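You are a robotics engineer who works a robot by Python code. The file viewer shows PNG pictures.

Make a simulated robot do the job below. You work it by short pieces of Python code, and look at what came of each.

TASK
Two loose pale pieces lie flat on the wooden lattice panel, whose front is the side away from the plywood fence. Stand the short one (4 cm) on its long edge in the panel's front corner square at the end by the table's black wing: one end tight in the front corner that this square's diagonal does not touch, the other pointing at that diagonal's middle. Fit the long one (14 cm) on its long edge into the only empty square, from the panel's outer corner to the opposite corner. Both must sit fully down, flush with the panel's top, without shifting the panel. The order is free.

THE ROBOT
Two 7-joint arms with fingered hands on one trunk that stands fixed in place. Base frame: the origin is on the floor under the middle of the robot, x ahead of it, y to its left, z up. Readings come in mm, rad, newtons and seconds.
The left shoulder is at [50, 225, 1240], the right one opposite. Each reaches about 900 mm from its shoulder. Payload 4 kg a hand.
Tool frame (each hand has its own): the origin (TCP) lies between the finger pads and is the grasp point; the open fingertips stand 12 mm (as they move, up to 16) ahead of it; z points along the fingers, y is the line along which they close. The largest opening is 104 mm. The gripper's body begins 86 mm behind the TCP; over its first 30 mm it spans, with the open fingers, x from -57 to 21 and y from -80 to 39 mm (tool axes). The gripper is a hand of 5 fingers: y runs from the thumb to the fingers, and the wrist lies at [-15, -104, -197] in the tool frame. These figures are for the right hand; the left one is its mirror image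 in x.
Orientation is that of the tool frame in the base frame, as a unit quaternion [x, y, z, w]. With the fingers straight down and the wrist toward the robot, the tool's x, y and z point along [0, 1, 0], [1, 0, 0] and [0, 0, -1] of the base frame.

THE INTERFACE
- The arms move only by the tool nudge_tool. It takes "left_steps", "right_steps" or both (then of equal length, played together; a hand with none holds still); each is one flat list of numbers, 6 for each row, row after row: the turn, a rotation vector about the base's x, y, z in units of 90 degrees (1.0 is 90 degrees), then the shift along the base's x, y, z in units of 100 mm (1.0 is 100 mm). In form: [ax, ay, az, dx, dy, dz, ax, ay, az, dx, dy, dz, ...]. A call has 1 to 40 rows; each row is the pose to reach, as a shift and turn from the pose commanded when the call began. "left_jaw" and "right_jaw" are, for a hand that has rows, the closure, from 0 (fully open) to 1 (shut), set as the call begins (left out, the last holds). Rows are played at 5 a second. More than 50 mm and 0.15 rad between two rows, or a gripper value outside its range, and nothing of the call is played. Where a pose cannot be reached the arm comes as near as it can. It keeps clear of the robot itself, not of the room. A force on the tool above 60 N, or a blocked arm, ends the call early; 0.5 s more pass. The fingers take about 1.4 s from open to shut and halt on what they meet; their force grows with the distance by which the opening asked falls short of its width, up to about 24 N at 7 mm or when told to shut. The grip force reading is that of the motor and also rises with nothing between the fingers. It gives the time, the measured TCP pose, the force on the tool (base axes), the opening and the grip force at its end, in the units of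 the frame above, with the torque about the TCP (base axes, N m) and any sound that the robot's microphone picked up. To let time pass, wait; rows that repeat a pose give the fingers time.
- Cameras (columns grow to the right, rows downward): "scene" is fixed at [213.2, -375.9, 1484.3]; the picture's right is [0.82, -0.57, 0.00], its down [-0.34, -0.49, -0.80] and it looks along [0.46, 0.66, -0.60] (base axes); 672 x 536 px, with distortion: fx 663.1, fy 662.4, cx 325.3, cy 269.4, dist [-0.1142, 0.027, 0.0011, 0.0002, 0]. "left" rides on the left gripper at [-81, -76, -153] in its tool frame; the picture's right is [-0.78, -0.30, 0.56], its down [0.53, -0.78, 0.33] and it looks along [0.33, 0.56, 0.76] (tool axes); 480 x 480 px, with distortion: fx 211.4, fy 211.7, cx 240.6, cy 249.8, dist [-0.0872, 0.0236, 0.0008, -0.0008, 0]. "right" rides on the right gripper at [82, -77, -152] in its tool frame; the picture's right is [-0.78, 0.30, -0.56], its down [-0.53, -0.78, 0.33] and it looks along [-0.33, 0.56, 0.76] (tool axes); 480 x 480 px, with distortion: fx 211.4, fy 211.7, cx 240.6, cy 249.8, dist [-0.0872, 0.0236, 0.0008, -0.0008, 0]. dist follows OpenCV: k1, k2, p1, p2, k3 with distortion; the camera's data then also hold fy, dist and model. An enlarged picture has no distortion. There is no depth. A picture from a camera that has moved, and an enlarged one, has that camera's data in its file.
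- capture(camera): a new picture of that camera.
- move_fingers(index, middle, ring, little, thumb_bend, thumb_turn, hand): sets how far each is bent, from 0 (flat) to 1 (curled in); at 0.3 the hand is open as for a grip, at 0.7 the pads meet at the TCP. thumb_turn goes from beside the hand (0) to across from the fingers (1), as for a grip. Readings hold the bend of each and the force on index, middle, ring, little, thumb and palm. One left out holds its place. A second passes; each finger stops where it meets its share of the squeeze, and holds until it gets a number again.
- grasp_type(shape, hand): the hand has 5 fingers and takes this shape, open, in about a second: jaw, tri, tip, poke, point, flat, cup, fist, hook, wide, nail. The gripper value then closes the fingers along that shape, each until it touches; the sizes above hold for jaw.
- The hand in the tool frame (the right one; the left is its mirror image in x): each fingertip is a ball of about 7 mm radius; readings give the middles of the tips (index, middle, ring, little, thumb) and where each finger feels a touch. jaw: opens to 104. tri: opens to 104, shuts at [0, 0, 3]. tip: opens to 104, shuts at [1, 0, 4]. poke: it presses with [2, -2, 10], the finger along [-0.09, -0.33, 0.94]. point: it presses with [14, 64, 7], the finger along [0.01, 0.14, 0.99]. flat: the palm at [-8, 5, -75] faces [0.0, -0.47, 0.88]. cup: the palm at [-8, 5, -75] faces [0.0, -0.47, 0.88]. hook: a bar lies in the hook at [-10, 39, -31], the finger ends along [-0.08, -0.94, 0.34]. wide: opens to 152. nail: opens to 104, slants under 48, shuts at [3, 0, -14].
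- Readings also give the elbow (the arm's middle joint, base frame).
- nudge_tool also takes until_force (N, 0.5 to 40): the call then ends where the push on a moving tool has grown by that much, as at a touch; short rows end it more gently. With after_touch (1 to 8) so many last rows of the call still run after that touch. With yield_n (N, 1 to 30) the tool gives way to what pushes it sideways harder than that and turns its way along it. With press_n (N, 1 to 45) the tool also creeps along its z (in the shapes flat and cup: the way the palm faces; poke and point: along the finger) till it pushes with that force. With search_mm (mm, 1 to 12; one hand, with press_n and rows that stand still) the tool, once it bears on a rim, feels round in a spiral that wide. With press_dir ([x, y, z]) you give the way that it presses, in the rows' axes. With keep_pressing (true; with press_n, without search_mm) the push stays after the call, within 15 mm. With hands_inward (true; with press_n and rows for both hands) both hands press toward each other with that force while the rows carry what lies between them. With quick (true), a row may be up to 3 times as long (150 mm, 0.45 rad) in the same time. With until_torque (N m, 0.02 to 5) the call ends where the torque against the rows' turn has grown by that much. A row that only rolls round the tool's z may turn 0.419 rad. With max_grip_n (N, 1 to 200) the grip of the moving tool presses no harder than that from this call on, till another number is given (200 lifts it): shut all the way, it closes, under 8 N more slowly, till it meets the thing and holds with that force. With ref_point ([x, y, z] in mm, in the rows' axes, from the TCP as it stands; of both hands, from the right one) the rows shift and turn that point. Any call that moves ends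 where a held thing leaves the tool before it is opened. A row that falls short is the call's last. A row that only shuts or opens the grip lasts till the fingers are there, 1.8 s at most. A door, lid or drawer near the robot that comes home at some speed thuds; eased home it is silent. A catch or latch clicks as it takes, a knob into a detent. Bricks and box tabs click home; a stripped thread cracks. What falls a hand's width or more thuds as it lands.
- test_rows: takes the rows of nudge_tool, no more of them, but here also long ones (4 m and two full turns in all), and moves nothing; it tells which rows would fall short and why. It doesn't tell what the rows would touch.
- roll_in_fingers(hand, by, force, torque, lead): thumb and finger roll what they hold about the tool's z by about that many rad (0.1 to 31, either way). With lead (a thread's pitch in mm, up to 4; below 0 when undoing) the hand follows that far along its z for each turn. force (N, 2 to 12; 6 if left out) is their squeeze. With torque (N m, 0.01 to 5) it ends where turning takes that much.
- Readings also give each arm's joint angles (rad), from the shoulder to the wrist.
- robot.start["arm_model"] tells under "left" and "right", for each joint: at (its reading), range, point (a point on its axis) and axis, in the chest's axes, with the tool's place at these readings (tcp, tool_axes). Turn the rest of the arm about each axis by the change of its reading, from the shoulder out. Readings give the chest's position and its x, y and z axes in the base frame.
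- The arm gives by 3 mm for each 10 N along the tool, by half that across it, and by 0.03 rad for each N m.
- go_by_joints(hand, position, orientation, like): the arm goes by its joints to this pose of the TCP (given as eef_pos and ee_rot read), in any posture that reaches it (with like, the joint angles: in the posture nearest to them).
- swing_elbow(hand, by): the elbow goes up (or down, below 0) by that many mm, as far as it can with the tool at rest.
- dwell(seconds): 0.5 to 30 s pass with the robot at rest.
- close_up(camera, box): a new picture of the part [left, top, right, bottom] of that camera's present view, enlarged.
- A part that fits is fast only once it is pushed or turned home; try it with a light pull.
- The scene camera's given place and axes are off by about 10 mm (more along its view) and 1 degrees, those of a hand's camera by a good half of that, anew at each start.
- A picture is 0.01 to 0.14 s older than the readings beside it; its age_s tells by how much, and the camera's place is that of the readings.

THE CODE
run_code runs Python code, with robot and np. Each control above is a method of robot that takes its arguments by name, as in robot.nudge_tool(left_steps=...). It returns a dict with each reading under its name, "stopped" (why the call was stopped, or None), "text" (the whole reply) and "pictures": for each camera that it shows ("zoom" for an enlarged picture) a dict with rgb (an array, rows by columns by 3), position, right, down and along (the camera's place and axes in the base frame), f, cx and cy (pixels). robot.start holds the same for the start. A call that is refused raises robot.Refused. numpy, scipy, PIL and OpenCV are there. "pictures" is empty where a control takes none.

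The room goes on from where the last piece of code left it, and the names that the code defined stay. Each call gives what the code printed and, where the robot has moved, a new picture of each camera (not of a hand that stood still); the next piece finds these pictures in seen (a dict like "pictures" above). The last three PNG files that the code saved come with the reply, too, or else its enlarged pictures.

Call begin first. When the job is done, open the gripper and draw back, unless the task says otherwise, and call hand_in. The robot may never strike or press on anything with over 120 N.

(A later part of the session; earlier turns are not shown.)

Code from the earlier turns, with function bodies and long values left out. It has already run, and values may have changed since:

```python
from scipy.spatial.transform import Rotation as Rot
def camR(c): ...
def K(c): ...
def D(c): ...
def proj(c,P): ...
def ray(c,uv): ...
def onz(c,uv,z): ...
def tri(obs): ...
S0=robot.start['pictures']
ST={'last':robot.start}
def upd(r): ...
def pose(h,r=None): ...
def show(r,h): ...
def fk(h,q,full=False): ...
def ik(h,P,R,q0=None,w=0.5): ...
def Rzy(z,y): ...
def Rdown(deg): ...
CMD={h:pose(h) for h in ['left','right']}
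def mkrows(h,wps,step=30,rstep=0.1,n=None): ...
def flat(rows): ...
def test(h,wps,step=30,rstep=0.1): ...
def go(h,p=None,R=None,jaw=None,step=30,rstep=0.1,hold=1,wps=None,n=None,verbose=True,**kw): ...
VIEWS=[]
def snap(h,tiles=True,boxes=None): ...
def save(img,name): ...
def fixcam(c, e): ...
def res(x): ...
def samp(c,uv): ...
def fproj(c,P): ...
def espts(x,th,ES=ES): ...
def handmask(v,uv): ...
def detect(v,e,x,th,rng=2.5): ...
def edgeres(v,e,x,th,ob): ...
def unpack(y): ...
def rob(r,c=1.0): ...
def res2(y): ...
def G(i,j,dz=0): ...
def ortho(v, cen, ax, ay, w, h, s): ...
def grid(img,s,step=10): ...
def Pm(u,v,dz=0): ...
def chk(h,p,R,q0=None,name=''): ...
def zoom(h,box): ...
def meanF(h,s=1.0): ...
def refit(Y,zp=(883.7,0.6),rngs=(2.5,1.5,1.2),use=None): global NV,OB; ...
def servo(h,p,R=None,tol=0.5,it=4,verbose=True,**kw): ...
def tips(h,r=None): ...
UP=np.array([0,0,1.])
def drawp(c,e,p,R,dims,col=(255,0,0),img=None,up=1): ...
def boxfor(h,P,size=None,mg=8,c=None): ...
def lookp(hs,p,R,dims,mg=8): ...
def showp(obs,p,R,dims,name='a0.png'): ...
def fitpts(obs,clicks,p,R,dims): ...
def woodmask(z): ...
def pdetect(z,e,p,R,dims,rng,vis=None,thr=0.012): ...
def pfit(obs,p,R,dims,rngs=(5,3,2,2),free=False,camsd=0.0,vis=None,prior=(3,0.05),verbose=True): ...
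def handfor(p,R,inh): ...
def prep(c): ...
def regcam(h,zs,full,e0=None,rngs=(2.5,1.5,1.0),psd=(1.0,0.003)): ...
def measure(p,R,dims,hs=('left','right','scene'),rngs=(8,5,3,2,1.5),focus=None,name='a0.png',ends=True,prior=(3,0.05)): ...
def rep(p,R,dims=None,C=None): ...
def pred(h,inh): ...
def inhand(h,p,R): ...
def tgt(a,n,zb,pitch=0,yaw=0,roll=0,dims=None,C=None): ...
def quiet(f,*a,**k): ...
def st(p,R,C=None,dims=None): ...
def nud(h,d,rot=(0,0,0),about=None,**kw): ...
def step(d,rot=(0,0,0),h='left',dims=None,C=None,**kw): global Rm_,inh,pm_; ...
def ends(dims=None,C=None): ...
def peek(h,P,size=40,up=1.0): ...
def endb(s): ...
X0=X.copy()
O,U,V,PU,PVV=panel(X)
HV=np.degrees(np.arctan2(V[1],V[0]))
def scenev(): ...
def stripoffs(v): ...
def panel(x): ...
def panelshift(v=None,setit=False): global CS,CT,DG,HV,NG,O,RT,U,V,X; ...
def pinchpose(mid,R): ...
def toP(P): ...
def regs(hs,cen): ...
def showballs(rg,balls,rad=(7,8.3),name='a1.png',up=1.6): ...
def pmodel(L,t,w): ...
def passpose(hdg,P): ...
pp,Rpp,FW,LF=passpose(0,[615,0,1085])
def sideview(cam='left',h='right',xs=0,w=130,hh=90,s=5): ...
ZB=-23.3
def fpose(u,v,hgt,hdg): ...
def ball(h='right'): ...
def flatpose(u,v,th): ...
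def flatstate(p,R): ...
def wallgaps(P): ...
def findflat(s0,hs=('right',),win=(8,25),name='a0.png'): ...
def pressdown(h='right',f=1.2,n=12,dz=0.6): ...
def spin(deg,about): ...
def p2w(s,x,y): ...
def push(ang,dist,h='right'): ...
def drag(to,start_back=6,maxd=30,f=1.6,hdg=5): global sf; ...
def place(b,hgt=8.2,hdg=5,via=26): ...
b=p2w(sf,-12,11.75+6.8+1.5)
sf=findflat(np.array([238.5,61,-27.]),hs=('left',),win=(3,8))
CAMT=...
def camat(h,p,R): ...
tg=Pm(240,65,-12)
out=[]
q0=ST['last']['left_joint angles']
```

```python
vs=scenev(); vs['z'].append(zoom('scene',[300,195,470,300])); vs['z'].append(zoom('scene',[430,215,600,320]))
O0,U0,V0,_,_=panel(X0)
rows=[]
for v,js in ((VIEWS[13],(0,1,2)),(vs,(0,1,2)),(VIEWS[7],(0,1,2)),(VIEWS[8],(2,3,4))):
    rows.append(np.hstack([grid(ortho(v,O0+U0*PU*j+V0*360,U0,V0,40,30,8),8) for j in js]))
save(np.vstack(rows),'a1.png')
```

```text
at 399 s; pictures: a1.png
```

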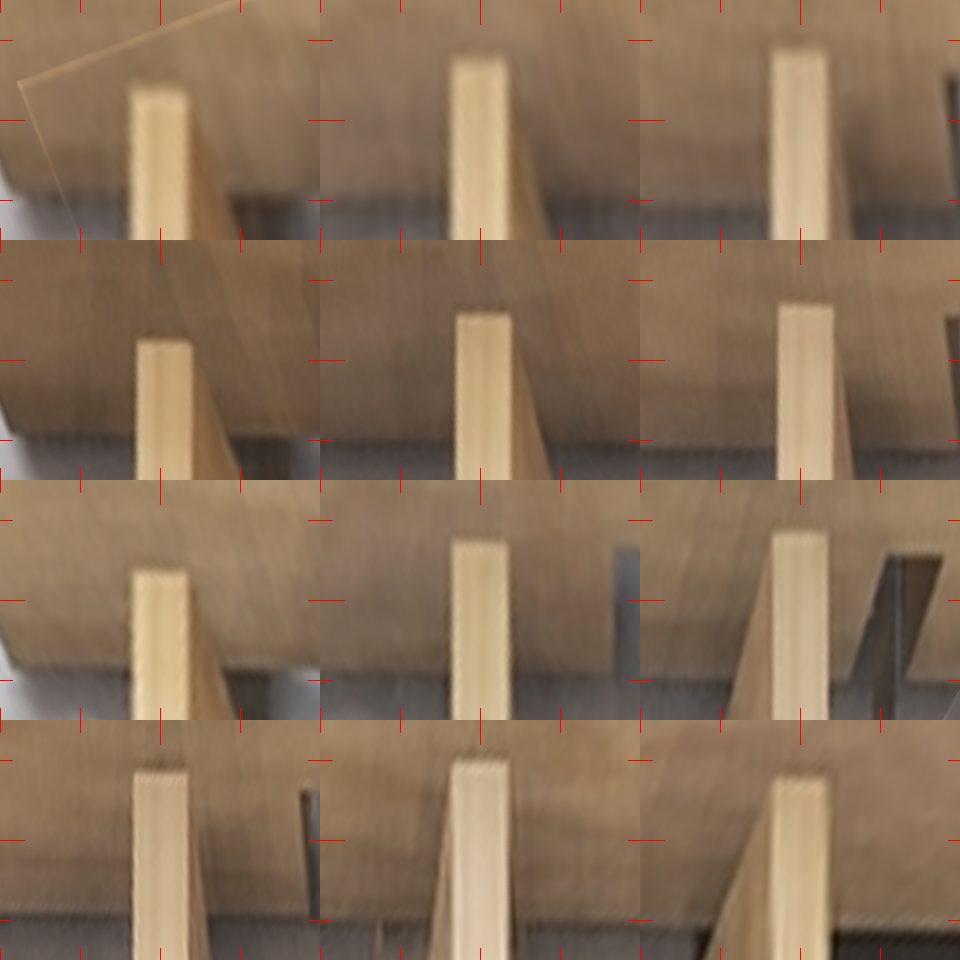

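```python
def pcorners(d):
    f=lambda u,v:np.array([d[0]-d[3]*v,d[1]+d[2]*u]); return np.array([f(212,159),f(0,0),f(425,0),f(0,319),f(425,319)])
go('right',*fpose(270,88,45,11),step=15,hold=1,verbose=False)
r=go('right',*fpose(270,88,13,11),step=5,hold=3,verbose=False); print(ball(),r['right_finger forces'])
r=push(80,2.5)
for i in range(14):
    r=push(75,0.6)
    if r['right_finger forces'][0]>0.25 or i>5:
        d=panelshift(); pc=pcorners(d); print('   centre',pc[0],'worst corner %.2f'%np.linalg.norm(pc,axis=1).max())
        if pc[0][1]>-0.35 or r['right_finger forces'][0]>3: break
r=push(260,5)
go('right',wps=[(CMD['right'][0]+UP*25,CMD['right'][1]),fpose(330,60,70,25)],step=15,hold=3,verbose=False)
d=panelshift(setit=True); print(pcorners(d))
```

```text
[268.101  88.888  15.227] [0.1, 0.0, 0.0, 0.0, 0.0, 0.1]
[270.838  92.46   13.427] [0.1, 0.1, 0.0, 0.0, 0.0, 0.0] [-0.01, -0.07, -0.47] None
[270.535  91.462  14.227] [0.0, 0.1, 0.1, 0.1, 0.1, 0.0] [0.02, 0.13, -0.01] None
[270.397  91.434  14.227] [0.1, 0.0, 0.1, 0.0, 0.0, 0.0] [-0.39, 0.02, 0.18] None
[269.172  91.081  14.62 ] [0.3, 0.0, 0.1, 0.0, 0.0, 0.1] [-0.13, 0.0, 0.0] None
panel since start: u,v mm, turn of u-rails, v-rails mrad [-1.257 -1.11  -2.338 -4.491] 144 med 0.022
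   centre [-0.543 -1.605] worst corner 2.45
[269.227  91.164  14.62 ] [0.0, 0.0, 0.0, 0.0, 0.0, 0.0] [0.02, 0.36, 0.0] None
[270.397  93.085  12.717] [0.0, 0.0, 0.1, 0.0, 0.0, 0.0] [-0.01, 0.01, -0.37] None
[268.929  95.7    13.826] [0.9, 0.1, 0.0, 0.1, 0.1, 0.0] [-0.36, -0.15, -0.14] None
panel since start: u,v mm, turn of u-rails, v-rails mrad [-0.753 -0.484  5.045 -0.583] 144 med 0.020
   centre [-0.66   0.586] worst corner 1.82
[269.615  87.72   12.215] [0.0, 0.0, 0.0, 0.0, 0.1, 0.0] [0.01, 0.31, -0.04] None
panel since start: u,v mm, turn of u-rails, v-rails mrad [-0.807 -0.386  5.569 -0.562] 188 med 0.022
[[-0.718  0.795]
 [-0.807 -0.386]
 [-0.807  1.981]
 [-0.628 -0.386]
 [-0.628  1.981]]
at 414 s; pictures: scene, 1025_zoom.png, 1029_zoom.png, 1030_zoom.png
```

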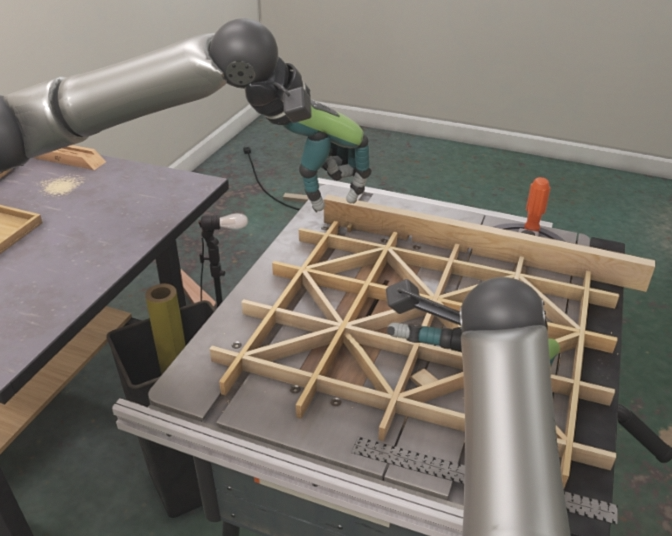

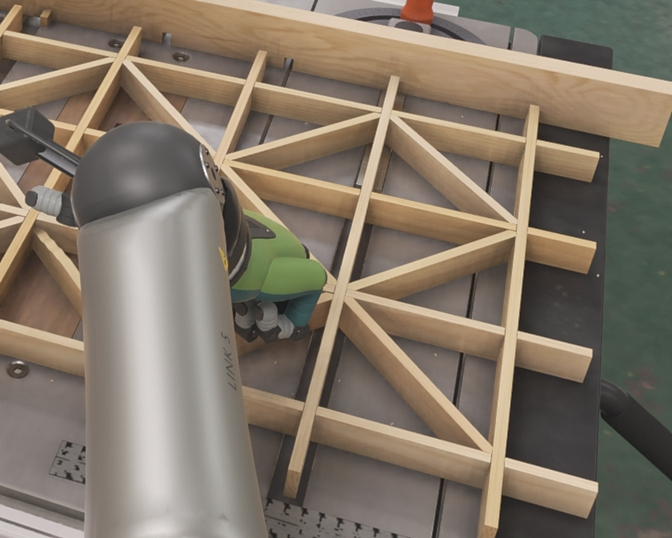

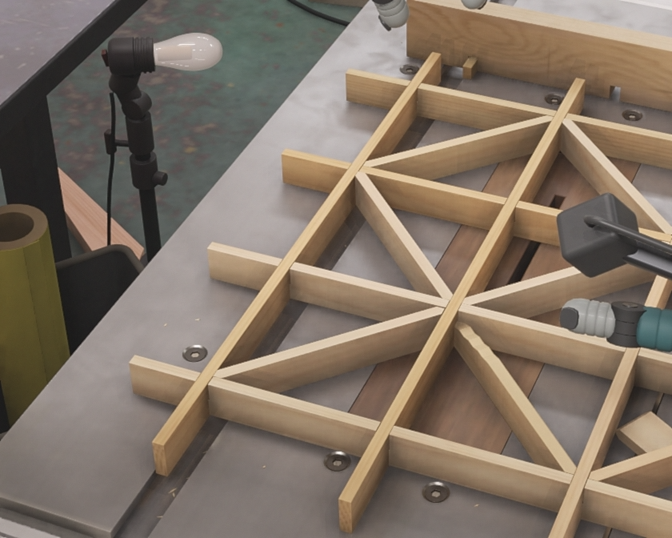

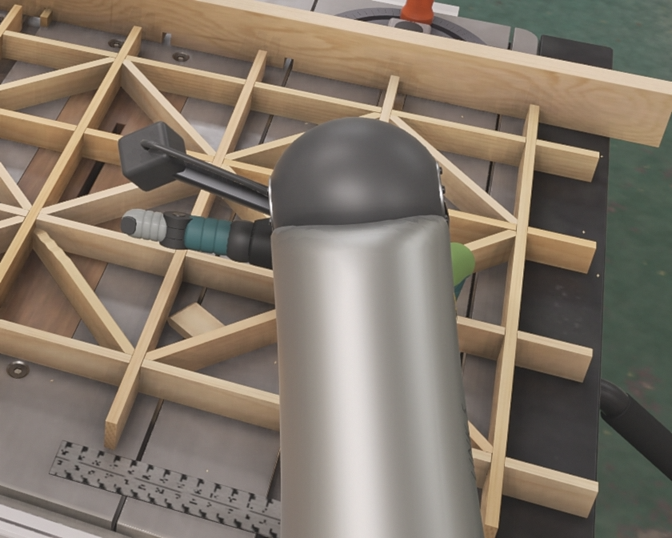

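```python
sf=findflat(sf,hs=('left',),win=(3,6))
Rl=Rdown(HV-90)
wl=[(Pm(112,PVV,130),Rl),(Pm(112,PVV,22),Rl)]
test('left',wl)
r=go('left',wps=wl,jaw=0.0,hold=4); print([toP(t) for t in tips('left')],r['left_joint angles'])
t=[toP(t) for t in tips('left')]
r=go('left',CMD['left'][0]+V*(PVV-(t[0][1]+t[1][1])/2)*0.7-UP*9,step=3,hold=3,verbose=False)
for i in range(12):
    r=go('left',CMD['left'][0]-UP*1.0,hold=3,verbose=False); ff=r['left_finger forces']
    print([toP(t) for t in tips('left')],ff,r['left_mean force'])
    if r['left_mean force'][2]>9.5 or max(ff)>8: break
print(r.get('left_touch')); print(pcorners(panelshift()))
```

```text
piece [238.835  60.32  -32.146] score 23.1 gaps left,back,hyp [ 0.351 22.189 -0.959]
every row is in reach
left fingertips at the last pose, as now bent (base frame): [[660.0, 160.0, 902.0], [653.0, 187.0, 953.0], [664.0, 199.0, 961.0], [672.0, 206.0, 968.0], [634.0, 199.0, 903.0]]
left t 417.3 stop: None pos [647.4 178.2 906. ] err [ 0.131 -0.606  0.446] rerr [-0.001  0.002  0.005] F [0.4, 0.7, -1.2] open 97.3 gf 0.0 [0.0, 0.0, 0.0, 0.1, 0.0, 0.1]
   > left joints allow a turn about the tool's z of: [1.047, -3.142]
[array([169.475, 106.007,  19.812]), array([ 52.574, 106.261,  20.38 ])] [1.018, 0.634, -1.018, 1.278, 1.415, -1.056, -0.55]
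[array([169.726, 106.921,  10.812]), array([ 52.824, 107.915,  11.38 ])] [0.0, 0.0, 0.0, 0.0, 0.1, 0.1] [0.26, 0.2, -0.07]
[array([168.923, 106.483,   8.846]), array([ 52.021, 107.029,   9.346])] [0.0, 0.1, 0.0, 0.0, 0.1, 0.1] [-0.08, -0.11, 0.39]
[array([169.122, 106.591,   8.554]), array([ 52.219, 107.137,   8.831])] [0.0, 0.1, 0.0, 0.0, 0.0, 0.0] [-0.21, 0.13, 0.11]
[array([167.846, 106.488,   6.654]), array([ 50.943, 107.034,   6.931])] [0.3, 0.0, 0.0, 0.0, 0.0, 0.1] [0.14, -0.04, 0.08]
[array([171.063, 106.655,   7.256]), array([ 53.261, 106.804,   7.531])] [0.6, 0.1, 0.0, 0.1, 0.6, 0.0] [-0.28, 0.15, 0.85]
[array([170.82 , 105.626,   5.998]), array([ 51.619, 105.981,   6.695])] [1.0, 0.0, 0.0, 0.0, 1.1, 0.1] [-0.12, 0.38, 1.44]
[array([167.358, 105.477,   4.839]), array([ 55.159, 105.889,   6.654])] [2.4, 0.0, 0.0, 0.1, 2.2, 0.1] [-0.13, 0.22, 3.99]
[array([165.883, 106.004,   5.445]), array([ 57.278, 105.449,   6.015])] [5.3, 0.0, 0.1, 0.1, 1.8, 0.1] [0.66, -0.64, 7.17]
[array([165.616, 105.103,   4.343]), array([ 57.186, 105.554,   6.705])] [5.5, 0.1, 0.0, 0.1, 2.2, 0.0] [1.21, -0.89, 7.81]
[array([164.137, 105.876,   4.919]), array([ 58.402, 106.006,   7.322])] [6.4, 0.0, 0.0, 0.0, 2.9, 0.1] [1.19, -0.6, 9.28]
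[array([165.223, 104.765,   5.323]), array([ 57.699, 104.769,   6.806])] [7.3, 0.0, 0.1, 0.0, 3.8, 0.1] [-0.08, 0.41, 11.1]
[[-3.1, 56.7, 10.0], None, None, None, [-3.1, -60.6, 8.0]]
panel since start: u,v mm, turn of u-rails, v-rails mrad [-0.809 -0.471  5.79  -0.493] 145 med 0.022
[[-0.73   0.756]
 [-0.809 -0.471]
 [-0.809  1.99 ]
 [-0.651 -0.471]
 [-0.651  1.99 ]]
at 430 s; pictures: scene, left, a0.png
```

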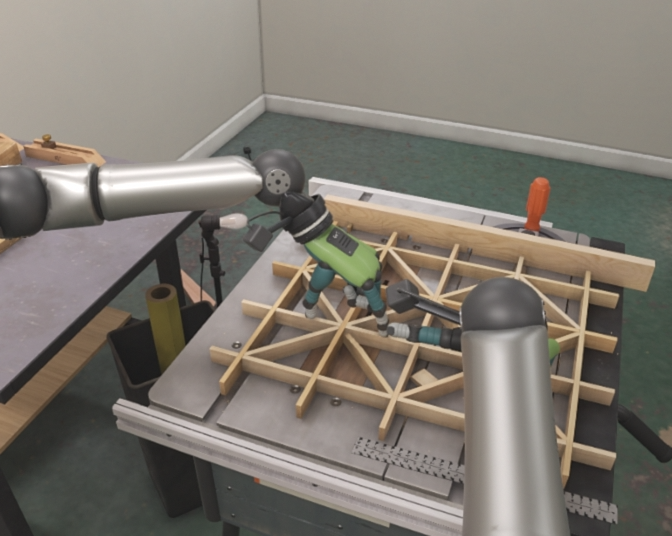

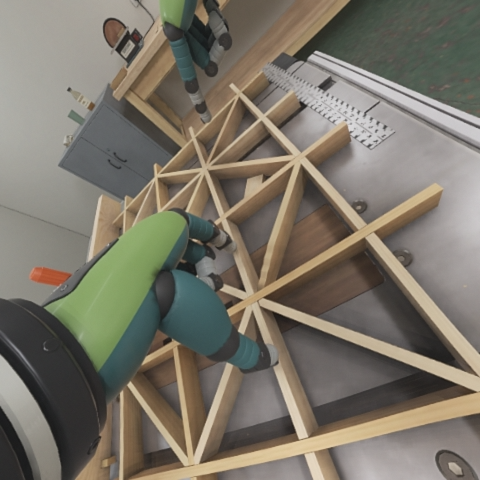

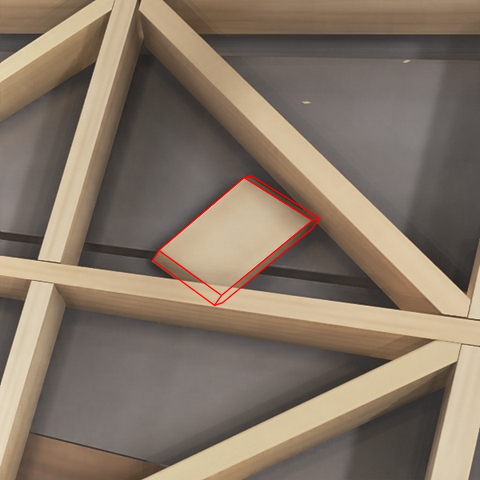

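```python
XP=-5.5; Hm=p2w(sf,XP,-11.75); ea=np.radians(sf[2]+90); EV=U*np.cos(ea)+V*np.sin(ea); EV/=np.linalg.norm(EV)
def sz(P=None):
    P=tips('right')[0] if P is None else P; d=P-Pm(*Hm,ZB); return np.array([d@EV,d[2],d@np.cross(EV,UP)])
b=p2w(sf,XP,11.75+6.8+3.5)
go('right',*fpose(*b,50,11),step=15,hold=1,verbose=False)
r=place(b,hgt=8.6,hdg=11,via=28)
r=pressdown(f=0.25,n=8,dz=0.5); print(sz())
def fmean(s=1.5):
    r=upd(robot.dwell(seconds=s)); F=np.array(r['right_mean force']); return np.array([F@EV,F[2]])
for i in range(10):
    r=go('right',CMD['right'][0]-EV*(2.0 if i==0 else 0.8),step=1,hold=2,verbose=False); F=fmean(); r=ST['last']
    print(sz(),r['right_finger forces'][0],F,r.get('right_touch',[None])[0],r['right_fingertips'][0])
    if F[0]>0.85: break
save(np.hstack([peek('left',Pm(240,65,-10),70)]),'a1.png')
```

```text
finger gaps [30.022 20.812 30.827]
[245.05   80.246  18.383] [0.1, 0.0, 0.0, 0.0, 0.0, 0.1] [6.0, 60.4, 2.0]
[245.937  81.571  10.183] [0.0, 0.1, 0.1, 0.0, 0.0, 0.1] None
5 [243.989  79.987   5.379] [0.8, 0.0, 0.0, 0.1, 0.0, 0.0] [[7.5, 60.3, 8.3], None, None, None, None] [7.7, 59.7, 2.4] [-0.22, -0.2, 0.8]
[31.229  5.379 -0.599]
[30.543  6.087 -2.228] 0.1 [-0.091  0.3  ] None [7.4, 62.4, 1.2]
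[30.14   6.387 -2.14 ] 0.1 [0.027 0.03 ] None [7.4, 62.4, 1.2]
[29.843  6.687 -2.248] 0.1 [0.176 0.13 ] None [7.4, 62.4, 1.2]
[29.829  6.627 -1.559] 0.5 [0.741 0.19 ] [8.5, 56.4, 0.6] [6.8, 62.9, 1.2]
[29.022  7.168  0.094] 1.2 [0.82 0.3 ] [5.6, 57.9, 1.3] [4.6, 62.3, 1.4]
[28.989  6.855 -5.038] 3.1 [2.086 1.   ] [9.9, 57.5, 1.6] [9.2, 63.9, 1.6]
at 463 s; pictures: scene, right, a1.png
```

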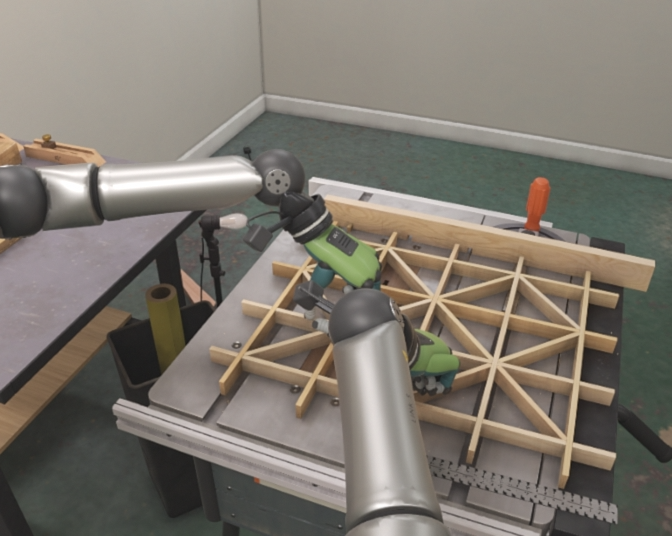

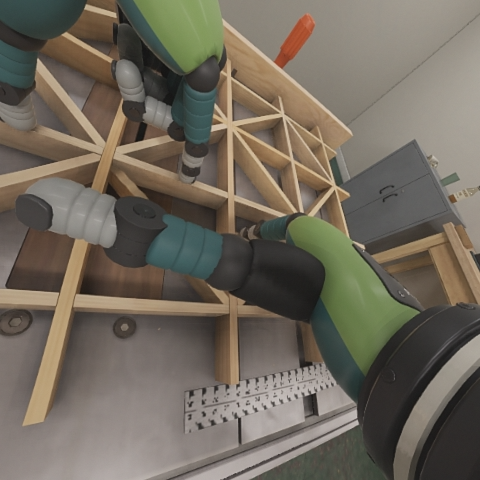

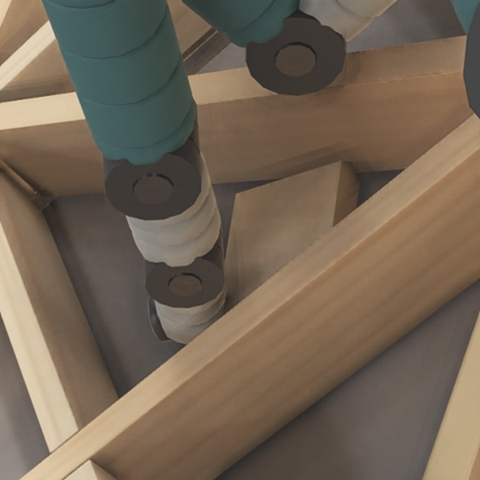

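```python
PB=CMD['right'][0].copy(); SZ0=np.array([29.0,6.8]); RAD=[29.8]
def arcpt(al):
    a=np.radians(al); R=RAD[0]-3.35*(1-np.cos(a))*np.sin(a); q=np.array([R*np.cos(a),3.35+R*np.sin(a)])-SZ0
    return PB+EV*q[0]+UP*q[1]
def arc(a0,a1,da=3):
    wps=[(arcpt(a),CMD['right'][1]) for a in np.linspace(a0,a1,int(np.ceil(abs(a1-a0)/da))+1)[1:]]
    r=go('right',wps=wps,n=1,hold=2,verbose=False)
    print(a1,sz(),r['right_finger forces'][0],np.array(r['right_mean force'])@np.c_[EV,UP],r.get('right_touch',[None])[0],r['right_fingertips'][0],r['left_finger forces']); return r
r=arc(6.6,25)
save(np.hstack([peek('left',Pm(240,65,-8),70)]),'a1.png')
```

```text
25 [28.51  15.805 -8.719] 0.0 [ 0.36 -0.05] None [15.7, 65.4, 0.4] [7.0, 0.0, 0.1, 0.0, 4.1, 0.0]
at 467 s; pictures: scene, right, a1.png
```

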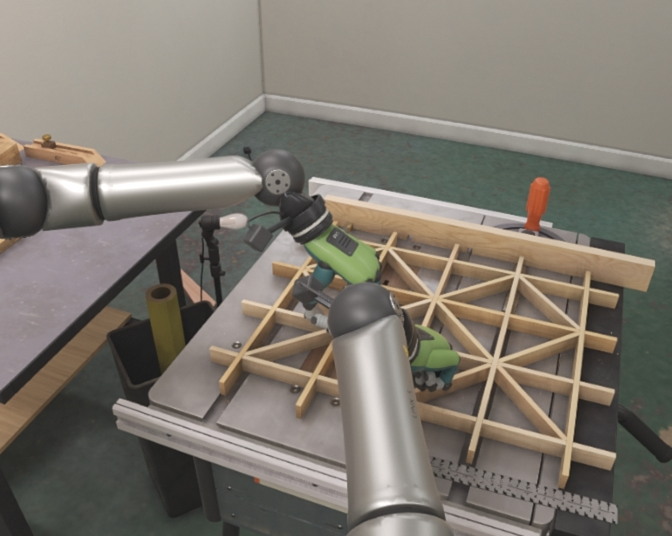

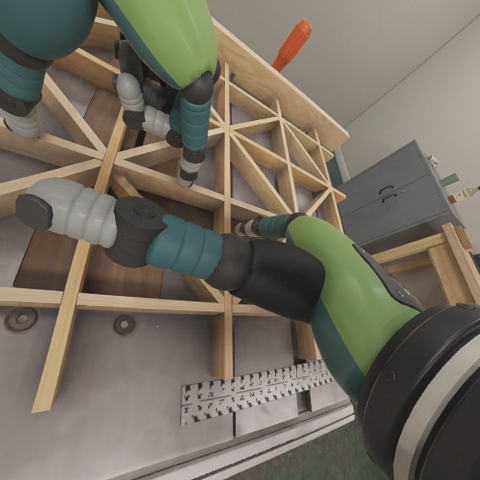

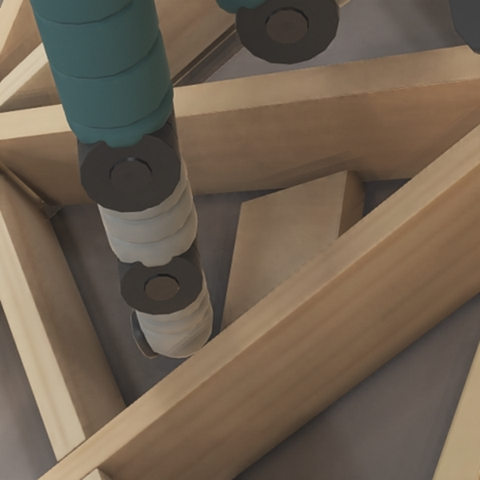

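```python
print(ST['last']['text'])
for i in range(3):
    r=upd(robot.dwell(seconds=1)); print(r['right_fingertips'][0],r['right_bend'],r['right_finger forces'])
print(pcorners(panelshift()))
```

```text
t: 466.5
left_eef_pos: [647.8, 177.1, 892.1]
left_ee_rot: [0.957, 0.291, 0.003, 0.006]
left_wrist_force: [1.5, -0.5, 10.6]
left_mean force: [0.42, -0.58, 11.05]
left_torque: [-0.12, -0.05, -0.03]
left_opening: 86.5
left_finger_force: 0.0
left_shape: tip
left_bend: [0.35, 0.93, 0.95, 0.96, 0.38, 0.98]
left_finger forces: [7.0, 0.0, 0.1, 0.0, 4.1, 0.0]
left_fingertips: [[-0.1, 50.7, 3.9], [9.1, -4.6, -46.5], [24.8, -7.4, -54.9], [35.9, -8.2, -61.8], [-3.8, -56.5, 2.3]]
left_touch: [[-2.7, 55.7, 10.1], -, -, -, [-0.2, -61.0, 9.1]]
left_joint angles: [0.995, 0.623, -1.012, 1.253, 1.415, -1.026, -0.579]
left_elbow: [301.5, 414.0, 1091.3]
right_eef_pos: [635.2, 35.0, 876.1]
right_ee_rot: [0.636, 0.772, 0.002, 0.002]
right_wrist_force: [-0.1, -0.7, 0.0]
right_mean force: [0.36, -0.01, -0.05]
right_torque: [-0.03, -0.02, 0.04]
right_opening: 154.4
right_finger_force: 0.0
right_shape: fingers
right_bend: [0.25, 1.0, 1.0, 1.0, 0.0, 0.01]
right_finger forces: [0.0, 0.1, 0.1, 0.0, 0.0, 0.0]
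right_fingertips: [[15.7, 65.4, 0.4], [-9.4, -7.8, -57.0], [-25.6, -9.5, -62.9], [-36.8, -9.2, -66.8], [106.9, -46.0, -89.7]]
right_joint angles: [1.005, 0.187, -1.211, 1.333, 0.478, -1.213, 0.902]
right_elbow: [346.1, -272.3, 1061.5]
right joints allow a turn about the tool's z of: [1.396, -1.745]
chest position: [-0.5, 1.1, 1239.1]
chest axes: [[1.0, 0.0, 0.0005], [0.0, 1.0, 0.0002], [-0.0005, -0.0002, 1.0]]
[15.7, 65.4, 0.4] [0.25, 1.0, 1.0, 1.0, 0.0, 0.01] [0.1, 0.0, 0.1, 0.0, 0.0, 0.1]
[15.7, 65.4, 0.4] [0.25, 1.0, 1.0, 1.0, 0.0, 0.01] [0.0, 0.0, 0.1, 0.0, 0.0, 0.0]
[15.7, 65.4, 0.4] [0.25, 1.0, 1.0, 1.0, 0.0, 0.01] [0.0, 0.0, 0.1, 0.1, 0.1, 0.0]
panel since start: u,v mm, turn of u-rails, v-rails mrad [-0.931 -0.527  5.417 -0.564] 123 med 0.021
[[-0.841  0.621]
 [-0.931 -0.527]
 [-0.931  1.775]
 [-0.751 -0.527]
 [-0.751  1.775]]
at 472 s; pictures: scene, 1087_zoom.png, 1088_zoom.png
```

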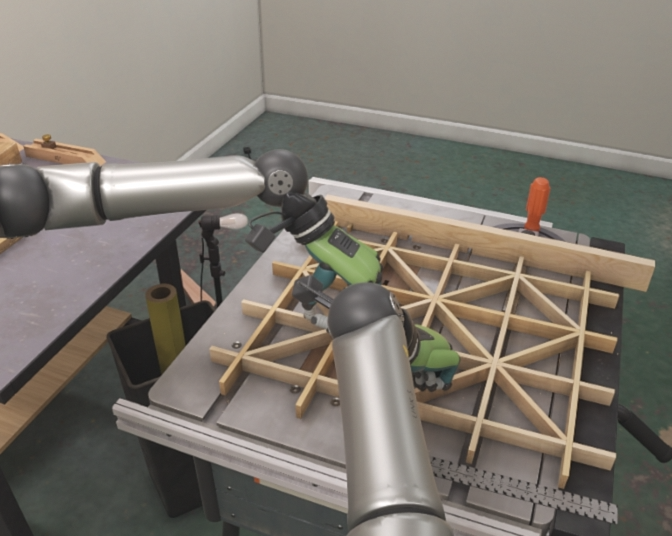

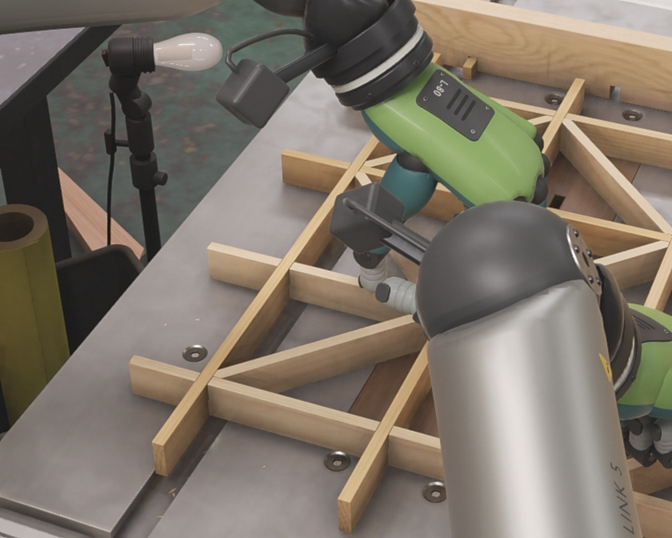

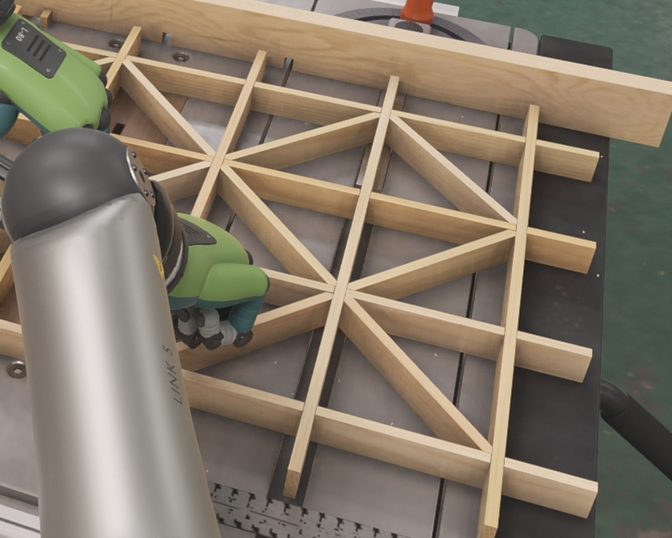

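```python
r=go('right',CMD['right'][0]+UP*30+EV*3,step=6,hold=1,verbose=False,max_grip_n=1.5)
r=upd(robot.move_fingers(index=0.38,hand='right')); print(r['right_fingertips'][0],r['right_bend'])
for i in range(3):
    r=upd(robot.dwell(seconds=1.5)); print(r['right_fingertips'][0],r['right_bend'],r['right_finger forces'])
save(np.hstack([peek('left',Pm(240,65,0),90)]),'a1.png')
```

```text
[11.9, 61.7, 1.9] [0.28, 1.0, 1.0, 1.0, 0.0, 0.01]
[8.0, 61.4, 2.1] [0.28, 1.0, 1.0, 1.0, 0.0, 0.01] [0.0, 0.0, 0.0, 0.0, 0.0, 0.0]
[5.6, 59.8, 2.7] [0.3, 1.0, 1.0, 1.0, 0.0, 0.01] [0.0, 0.1, 0.0, 0.1, 0.0, 0.1]
[6.1, 60.9, 2.0] [0.29, 1.0, 1.0, 1.0, 0.0, 0.01] [0.1, 0.1, 0.1, 0.0, 0.1, 0.0]
at 481 s; pictures: scene, right, a1.png
```

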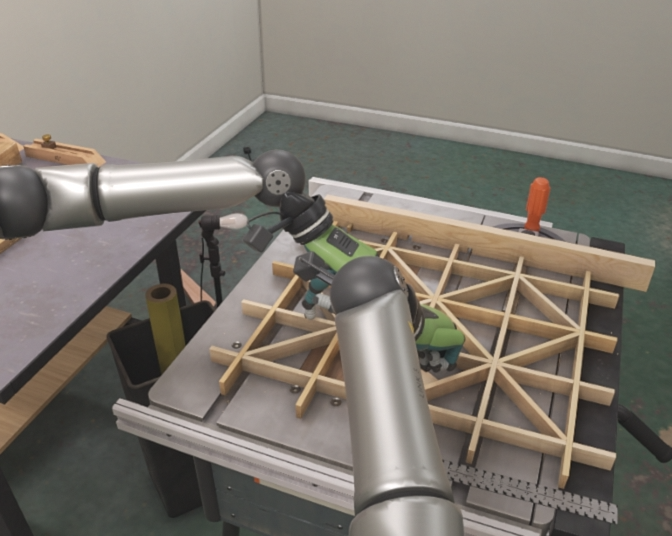

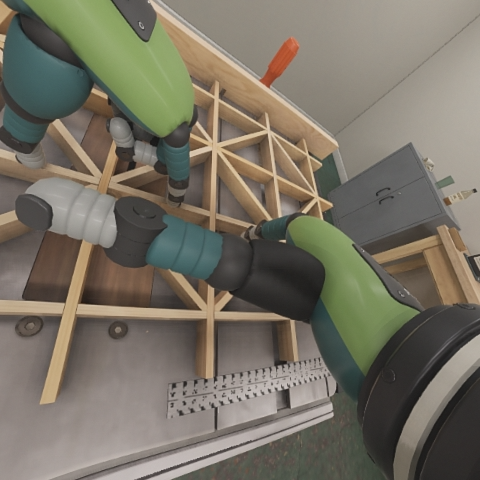

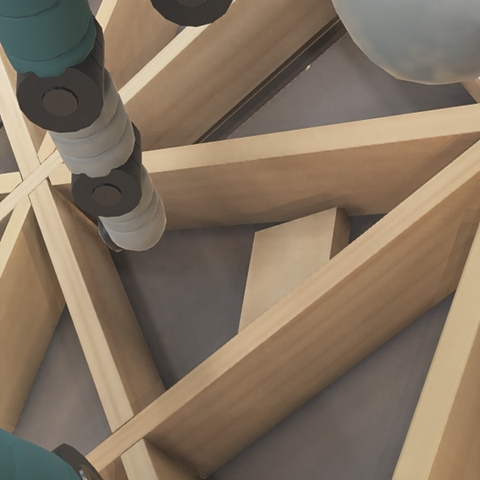

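```python
r=go('right',CMD['right'][0]+UP*30-LF*15,step=10,hold=1,verbose=False,max_grip_n=200)
r=upd(robot.grasp_type(shape='poke',hand='right'))
for i in range(3):
    r=upd(robot.dwell(seconds=1.5)); print(r['right_fingertips'],r['right_bend'])
TIP=np.array(r['right_fingertips'][0])*0.5+np.array([2.7,4.1,4.0])*0.5
def fpose(u,v,hgt,hdg):
    R=Rdown(hdg)*Rot.from_rotvec([np.radians(-5),0,0]); return Pm(u,v,ZB+hgt)-R.apply(TIP),R
print(fpose(0,0,0,0)[1].apply([0,0,1]))
XP=-4.0; Hm=p2w(sf,XP,-11.75)
b=p2w(sf,XP,11.75+6.8+3.5)
test('right',[fpose(*b,45,4),fpose(*b,7,4)])
r=go('right',*fpose(*b,40,4),step=10,hold=3); print(sz())
save(np.hstack([peek('left',Pm(240,65,0),90),peek('right',Pm(240,65,-10),90)]),'a1.png')
```

```text
[[2.2, 0.5, 2.9], [-9.7, -4.1, -47.5], [-24.7, -7.4, -54.6], [-37.1, -8.0, -62.2], [5.3, -3.5, -40.9]] [0.71, 0.93, 0.95, 0.96, 1.0, 1.0]
[[2.2, 0.5, 2.9], [-9.7, -4.1, -47.5], [-24.7, -7.4, -54.6], [-37.1, -8.0, -62.2], [5.3, -3.5, -40.9]] [0.71, 0.93, 0.95, 0.96, 1.0, 1.0]
[[2.2, 0.5, 2.9], [-9.7, -4.1, -47.5], [-24.7, -7.4, -54.6], [-37.1, -8.0, -62.2], [5.3, -3.5, -40.9]] [0.71, 0.93, 0.95, 0.96, 1.0, 1.0]
[ 0.087  0.    -0.996]
every row is in reach
right fingertips at the last pose, as now bent (base frame): [[700.0, 54.0, 867.0], [692.0, 42.0, 917.0], [690.0, 26.0, 924.0], [689.0, 14.0, 931.0], [693.0, 57.0, 911.0]]
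right t 493.1 stop: None pos [701.   49.8 902.6] err [ 1.349 -0.447 -0.891] rerr [-0.004 -0.005 -0.001] F [0.7, -0.9, 0.2] open 0.1 gf 0.1 [0.0, 0.0, 0.0, 0.0, 0.0, 0.1]
   > right joints allow a turn about the tool's z of: [0.873, -1.396]
[33.415 39.494  0.824]
at 493 s; pictures: scene, right, a1.png
```

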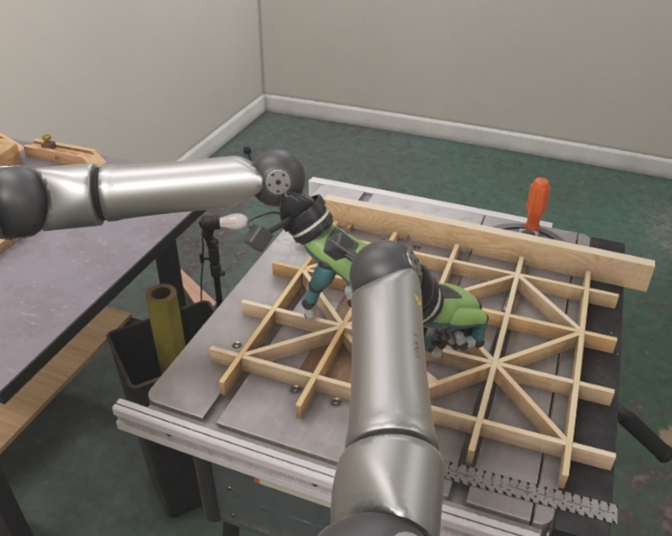

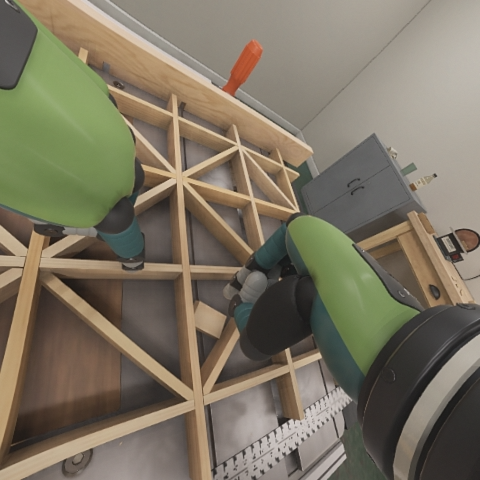

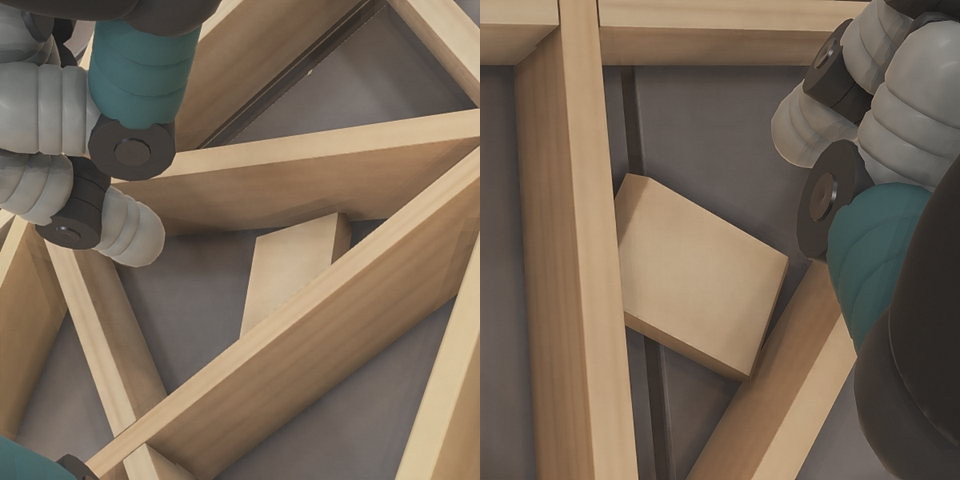

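```python
save(np.hstack([sideview(xs=2),sideview(xs=11)]),'a1.png')
```

```text
view dir [-0.633  0.562  0.532] [[2.2, 0.5, 2.9], [-9.7, -4.1, -47.5], [-24.7, -7.4, -54.6], [-37.1, -8.0, -62.2], [5.3, -3.5, -40.9]]
view dir [-0.61   0.575  0.545] [[2.2, 0.5, 2.9], [-9.7, -4.1, -47.5], [-24.7, -7.4, -54.6], [-37.1, -8.0, -62.2], [5.3, -3.5, -40.9]]
at 495 s; pictures: a1.png
```

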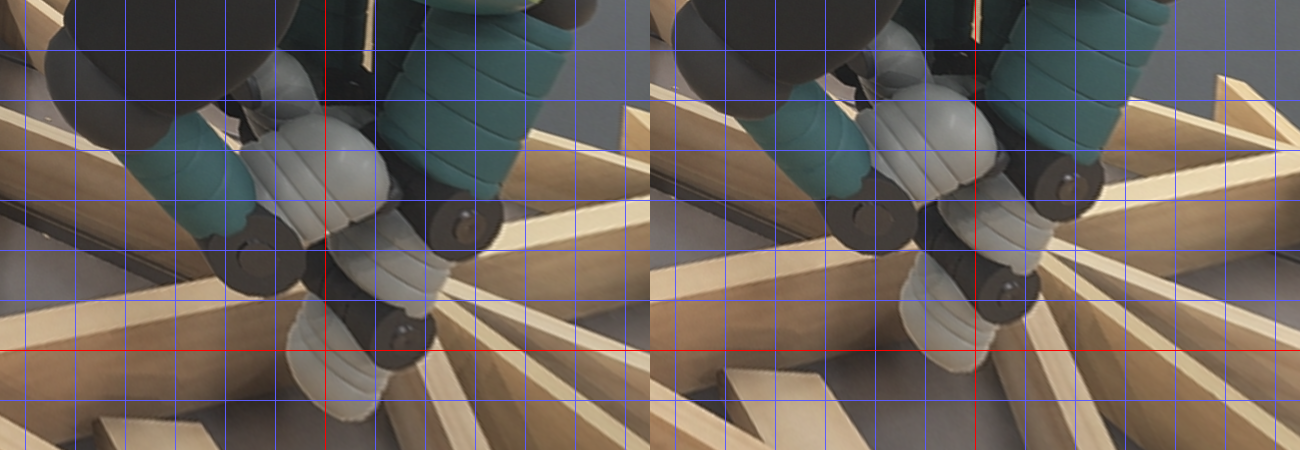

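```python
TIP=np.array([2.2,1.0,3.1])
r=place(b,hgt=10,hdg=4,via=28)
r=pressdown(f=0.25,n=8,dz=0.5); print(sz(),r['right_finger forces'])
for i in range(10):
    r=go('right',CMD['right'][0]-EV*(2.5 if i==0 else 0.7),step=1,hold=2,verbose=False); F=fmean(1.2); r=ST['last']
    print(sz(),r['right_finger forces'],F,r.get('right_touch',[None])[0],r['right_fingertips'][0])
    if F[0]>1.1: break
save(np.hstack([peek('left',Pm(240,65,-10),70),peek('right',Pm(240,65,-15),80)]),'a1.png')
```

```text
finger gaps [31.292 21.61  29.365]
[247.041  81.738  17.989] [0.0, 0.0, 0.0, 0.0, 0.0, 0.1] [2.2, 0.5, 2.9]
[246.237  80.717   9.289] [0.0, 0.0, 0.0, 0.0, 0.0, 0.1] None
6 [245.468  79.237   6.283] [0.6, 0.0, 0.1, 0.0, 0.0, 0.0] [[5.0, 3.4, 10.7], None, None, None, None] [1.9, -0.7, 3.0] [-0.14, -0.16, 0.76]
[31.382  6.283 -0.448] [0.6, 0.0, 0.1, 0.0, 0.0, 0.0]
[32.221  6.403 -1.7  ] [1.9, 0.1, 0.1, 0.0, 0.0, 0.0] [0.219 2.08 ] [5.5, 6.2, 11.2] [2.1, 1.6, 3.3]
[32.438  6.055 -2.903] [2.4, 0.0, 0.0, 0.0, 0.0, 0.1] [-0.794  2.31 ] [3.9, 7.7, 11.3] [1.8, 3.3, 4.1]
[31.094  6.301 -1.326] [1.7, 0.1, 0.0, 0.1, 0.0, 0.0] [0.179 2.04 ] [4.6, 7.2, 11.3] [2.2, 1.6, 4.3]
[32.305  6.374 -1.321] [1.8, 0.0, 0.0, 0.0, 0.1, 0.1] [-0.107  2.08 ] [3.9, 7.2, 10.7] [2.0, 3.5, 4.4]
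[29.18   7.624 -0.298] [2.2, 0.0, 0.1, 0.1, 0.0, 0.0] [0.412 1.81 ] [4.0, 6.5, 10.1] [2.2, 1.9, 3.4]
[28.856  7.542 -2.126] [2.2, 0.0, 0.0, 0.0, 0.0, 0.1] [1.122 1.83 ] [3.1, 4.5, 7.8] [2.5, 2.0, 3.9]
at 525 s; pictures: scene, right, left, a1.png
```

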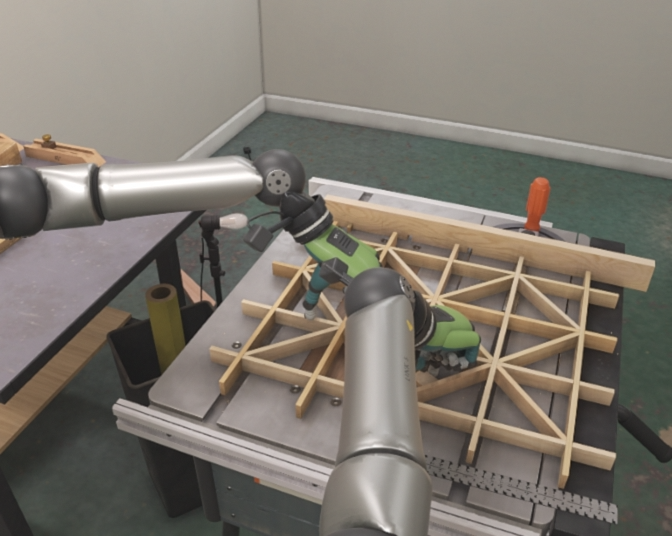

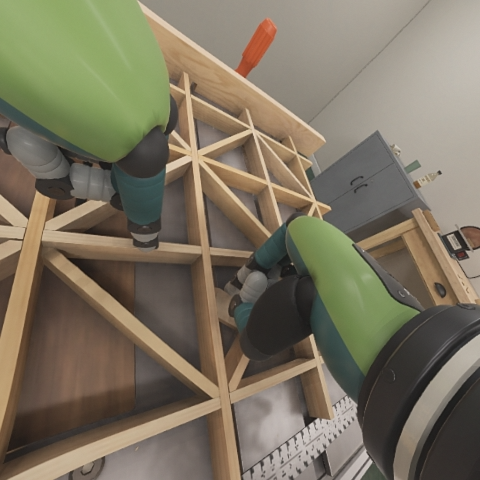

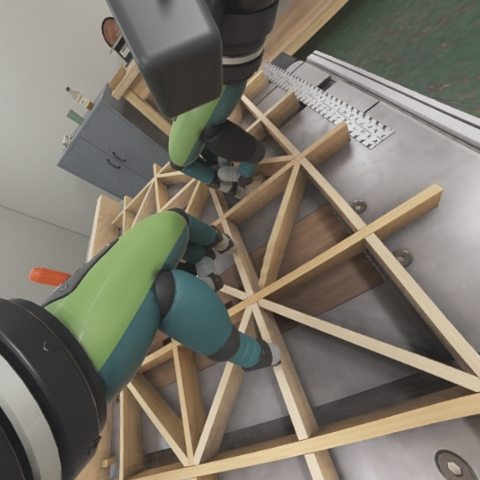

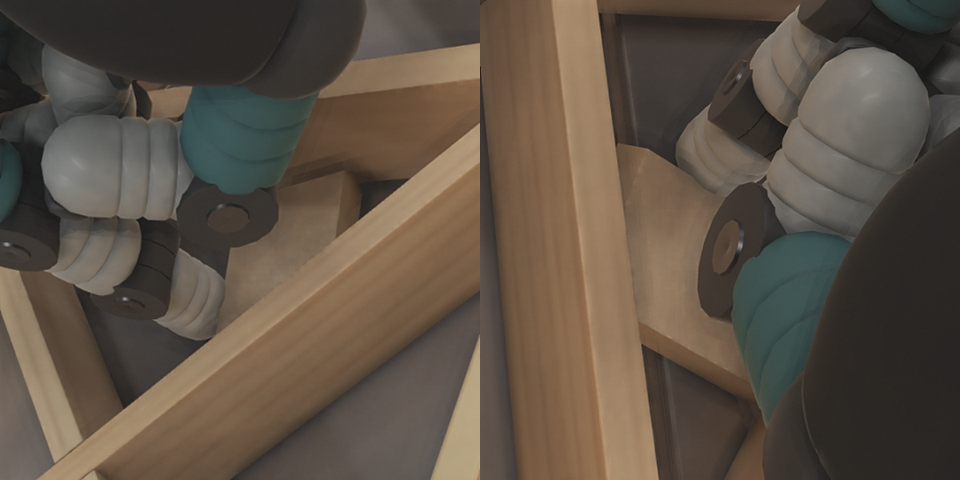

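```python
def mv(ds,dz,n=3):
    r=go('right',CMD['right'][0]+EV*ds+UP*dz,n=n,hold=2,verbose=False); F=fmean(1.0); r=ST['last']
    print(sz(),r['right_finger forces'][0],F,r.get('right_touch',[None])[0],r['right_fingertips'][0]); return r
r=mv(-0.8,1.2)
r=mv(-0.5,2.0)
r=mv(-0.6,2.5)
save(np.hstack([peek('left',Pm(240,65,-10),70),peek('right',Pm(240,65,-15),80)]),'a1.png')
```

```text
[28.749  7.827 -1.808] 0.8 [ 0.245 -0.02 ] [1.9, -3.1, 3.4] [2.5, 2.0, 3.9]
[26.662  9.611  0.119] 2.6 [1.892 0.66 ] [1.6, -4.8, 3.8] [1.6, 0.7, 2.8]
[24.937 11.439 -0.675] 2.8 [3.499 1.34 ] [2.6, -4.5, 3.3] [2.1, -0.1, 3.7]
at 534 s; pictures: scene, right, left, a1.png
```

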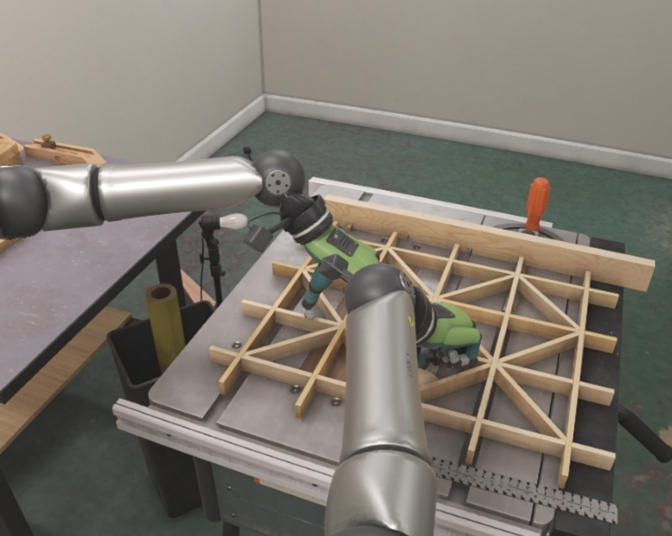

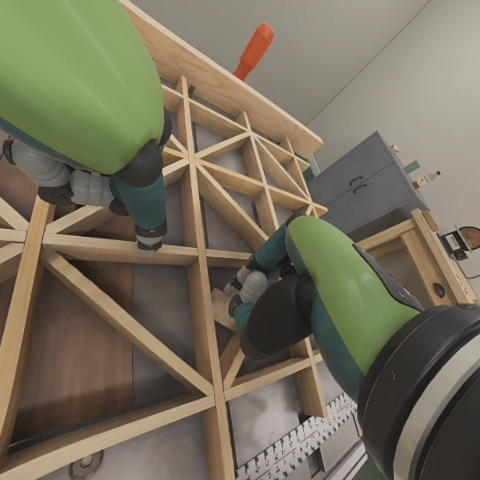

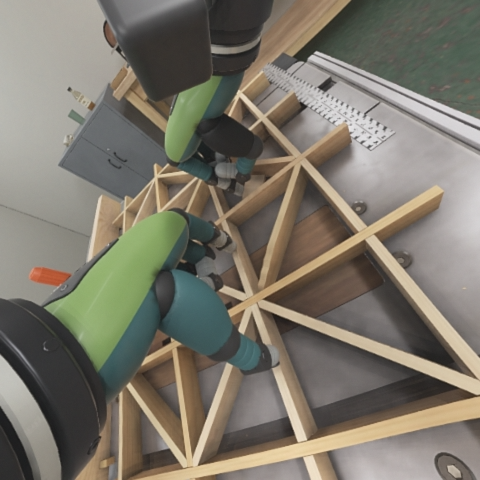

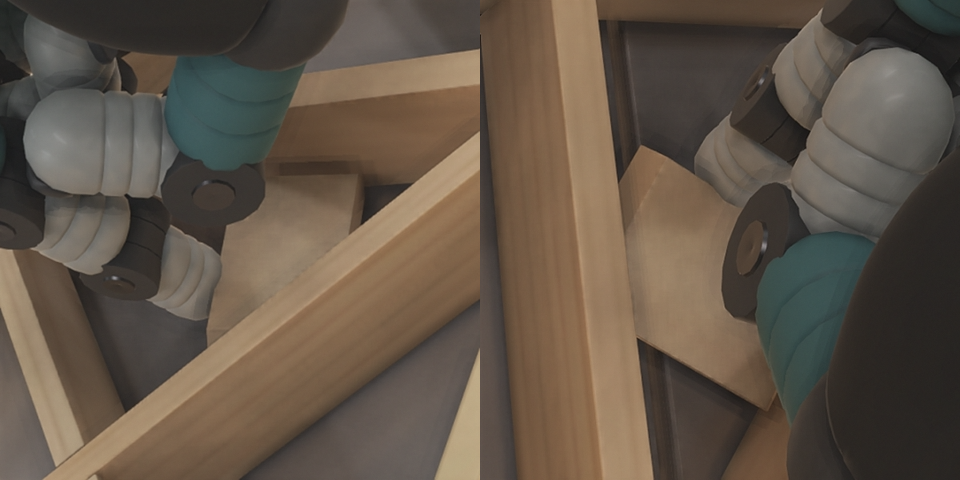

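```python
def arcstep(da,ft=1.6):
    r=ST['last']; q=sz(); F=r['right_finger forces'][0]; al=np.arctan2(q[1]-3.35,q[0]); a2=al+np.radians(da); am=(al+a2)/2
    g=lambda a:3.35*(1-np.cos(a))*np.sin(a)
    dR=np.clip(0.5*(F-ft),-0.7,0.8)-(g(a2)-g(al))*0.7; dt=28*np.radians(da)
    print('alpha %.0f'%np.degrees(al),end=' ')
    return mv(dR*np.cos(am)-dt*np.sin(am),dR*np.sin(am)+dt*np.cos(am),n=4)
for i in range(4):
    r=arcstep(7)
    if r['right_finger forces'][0]<0.3: break
print(pcorners(panelshift()))
save(np.hstack([peek('left',Pm(238,60,-8),70),peek('right',Pm(238,60,-10),80)]),'a1.png')
```

```text
alpha 18 [24.421 14.721 -0.754] 1.4 [0.737 0.34 ] [3.2, -4.9, 5.2] [1.8, 0.8, 3.4]
alpha 25 [20.51  21.024 -2.341] 4.2 [1.925 1.89 ] [2.6, -5.9, 5.1] [3.4, -2.4, 1.6]
alpha 41 [20.46  20.951 -3.82 ] 0.0 [-0.111  0.15 ] None [3.5, 0.1, 3.1]
panel since start: u,v mm, turn of u-rails, v-rails mrad [-1.442 -0.502  4.642 -1.406] 105 med 0.019
[[-1.219  0.482]
 [-1.442 -0.502]
 [-1.442  1.471]
 [-0.994 -0.502]
 [-0.994  1.471]]
at 544 s; pictures: scene, right, a1.png
```

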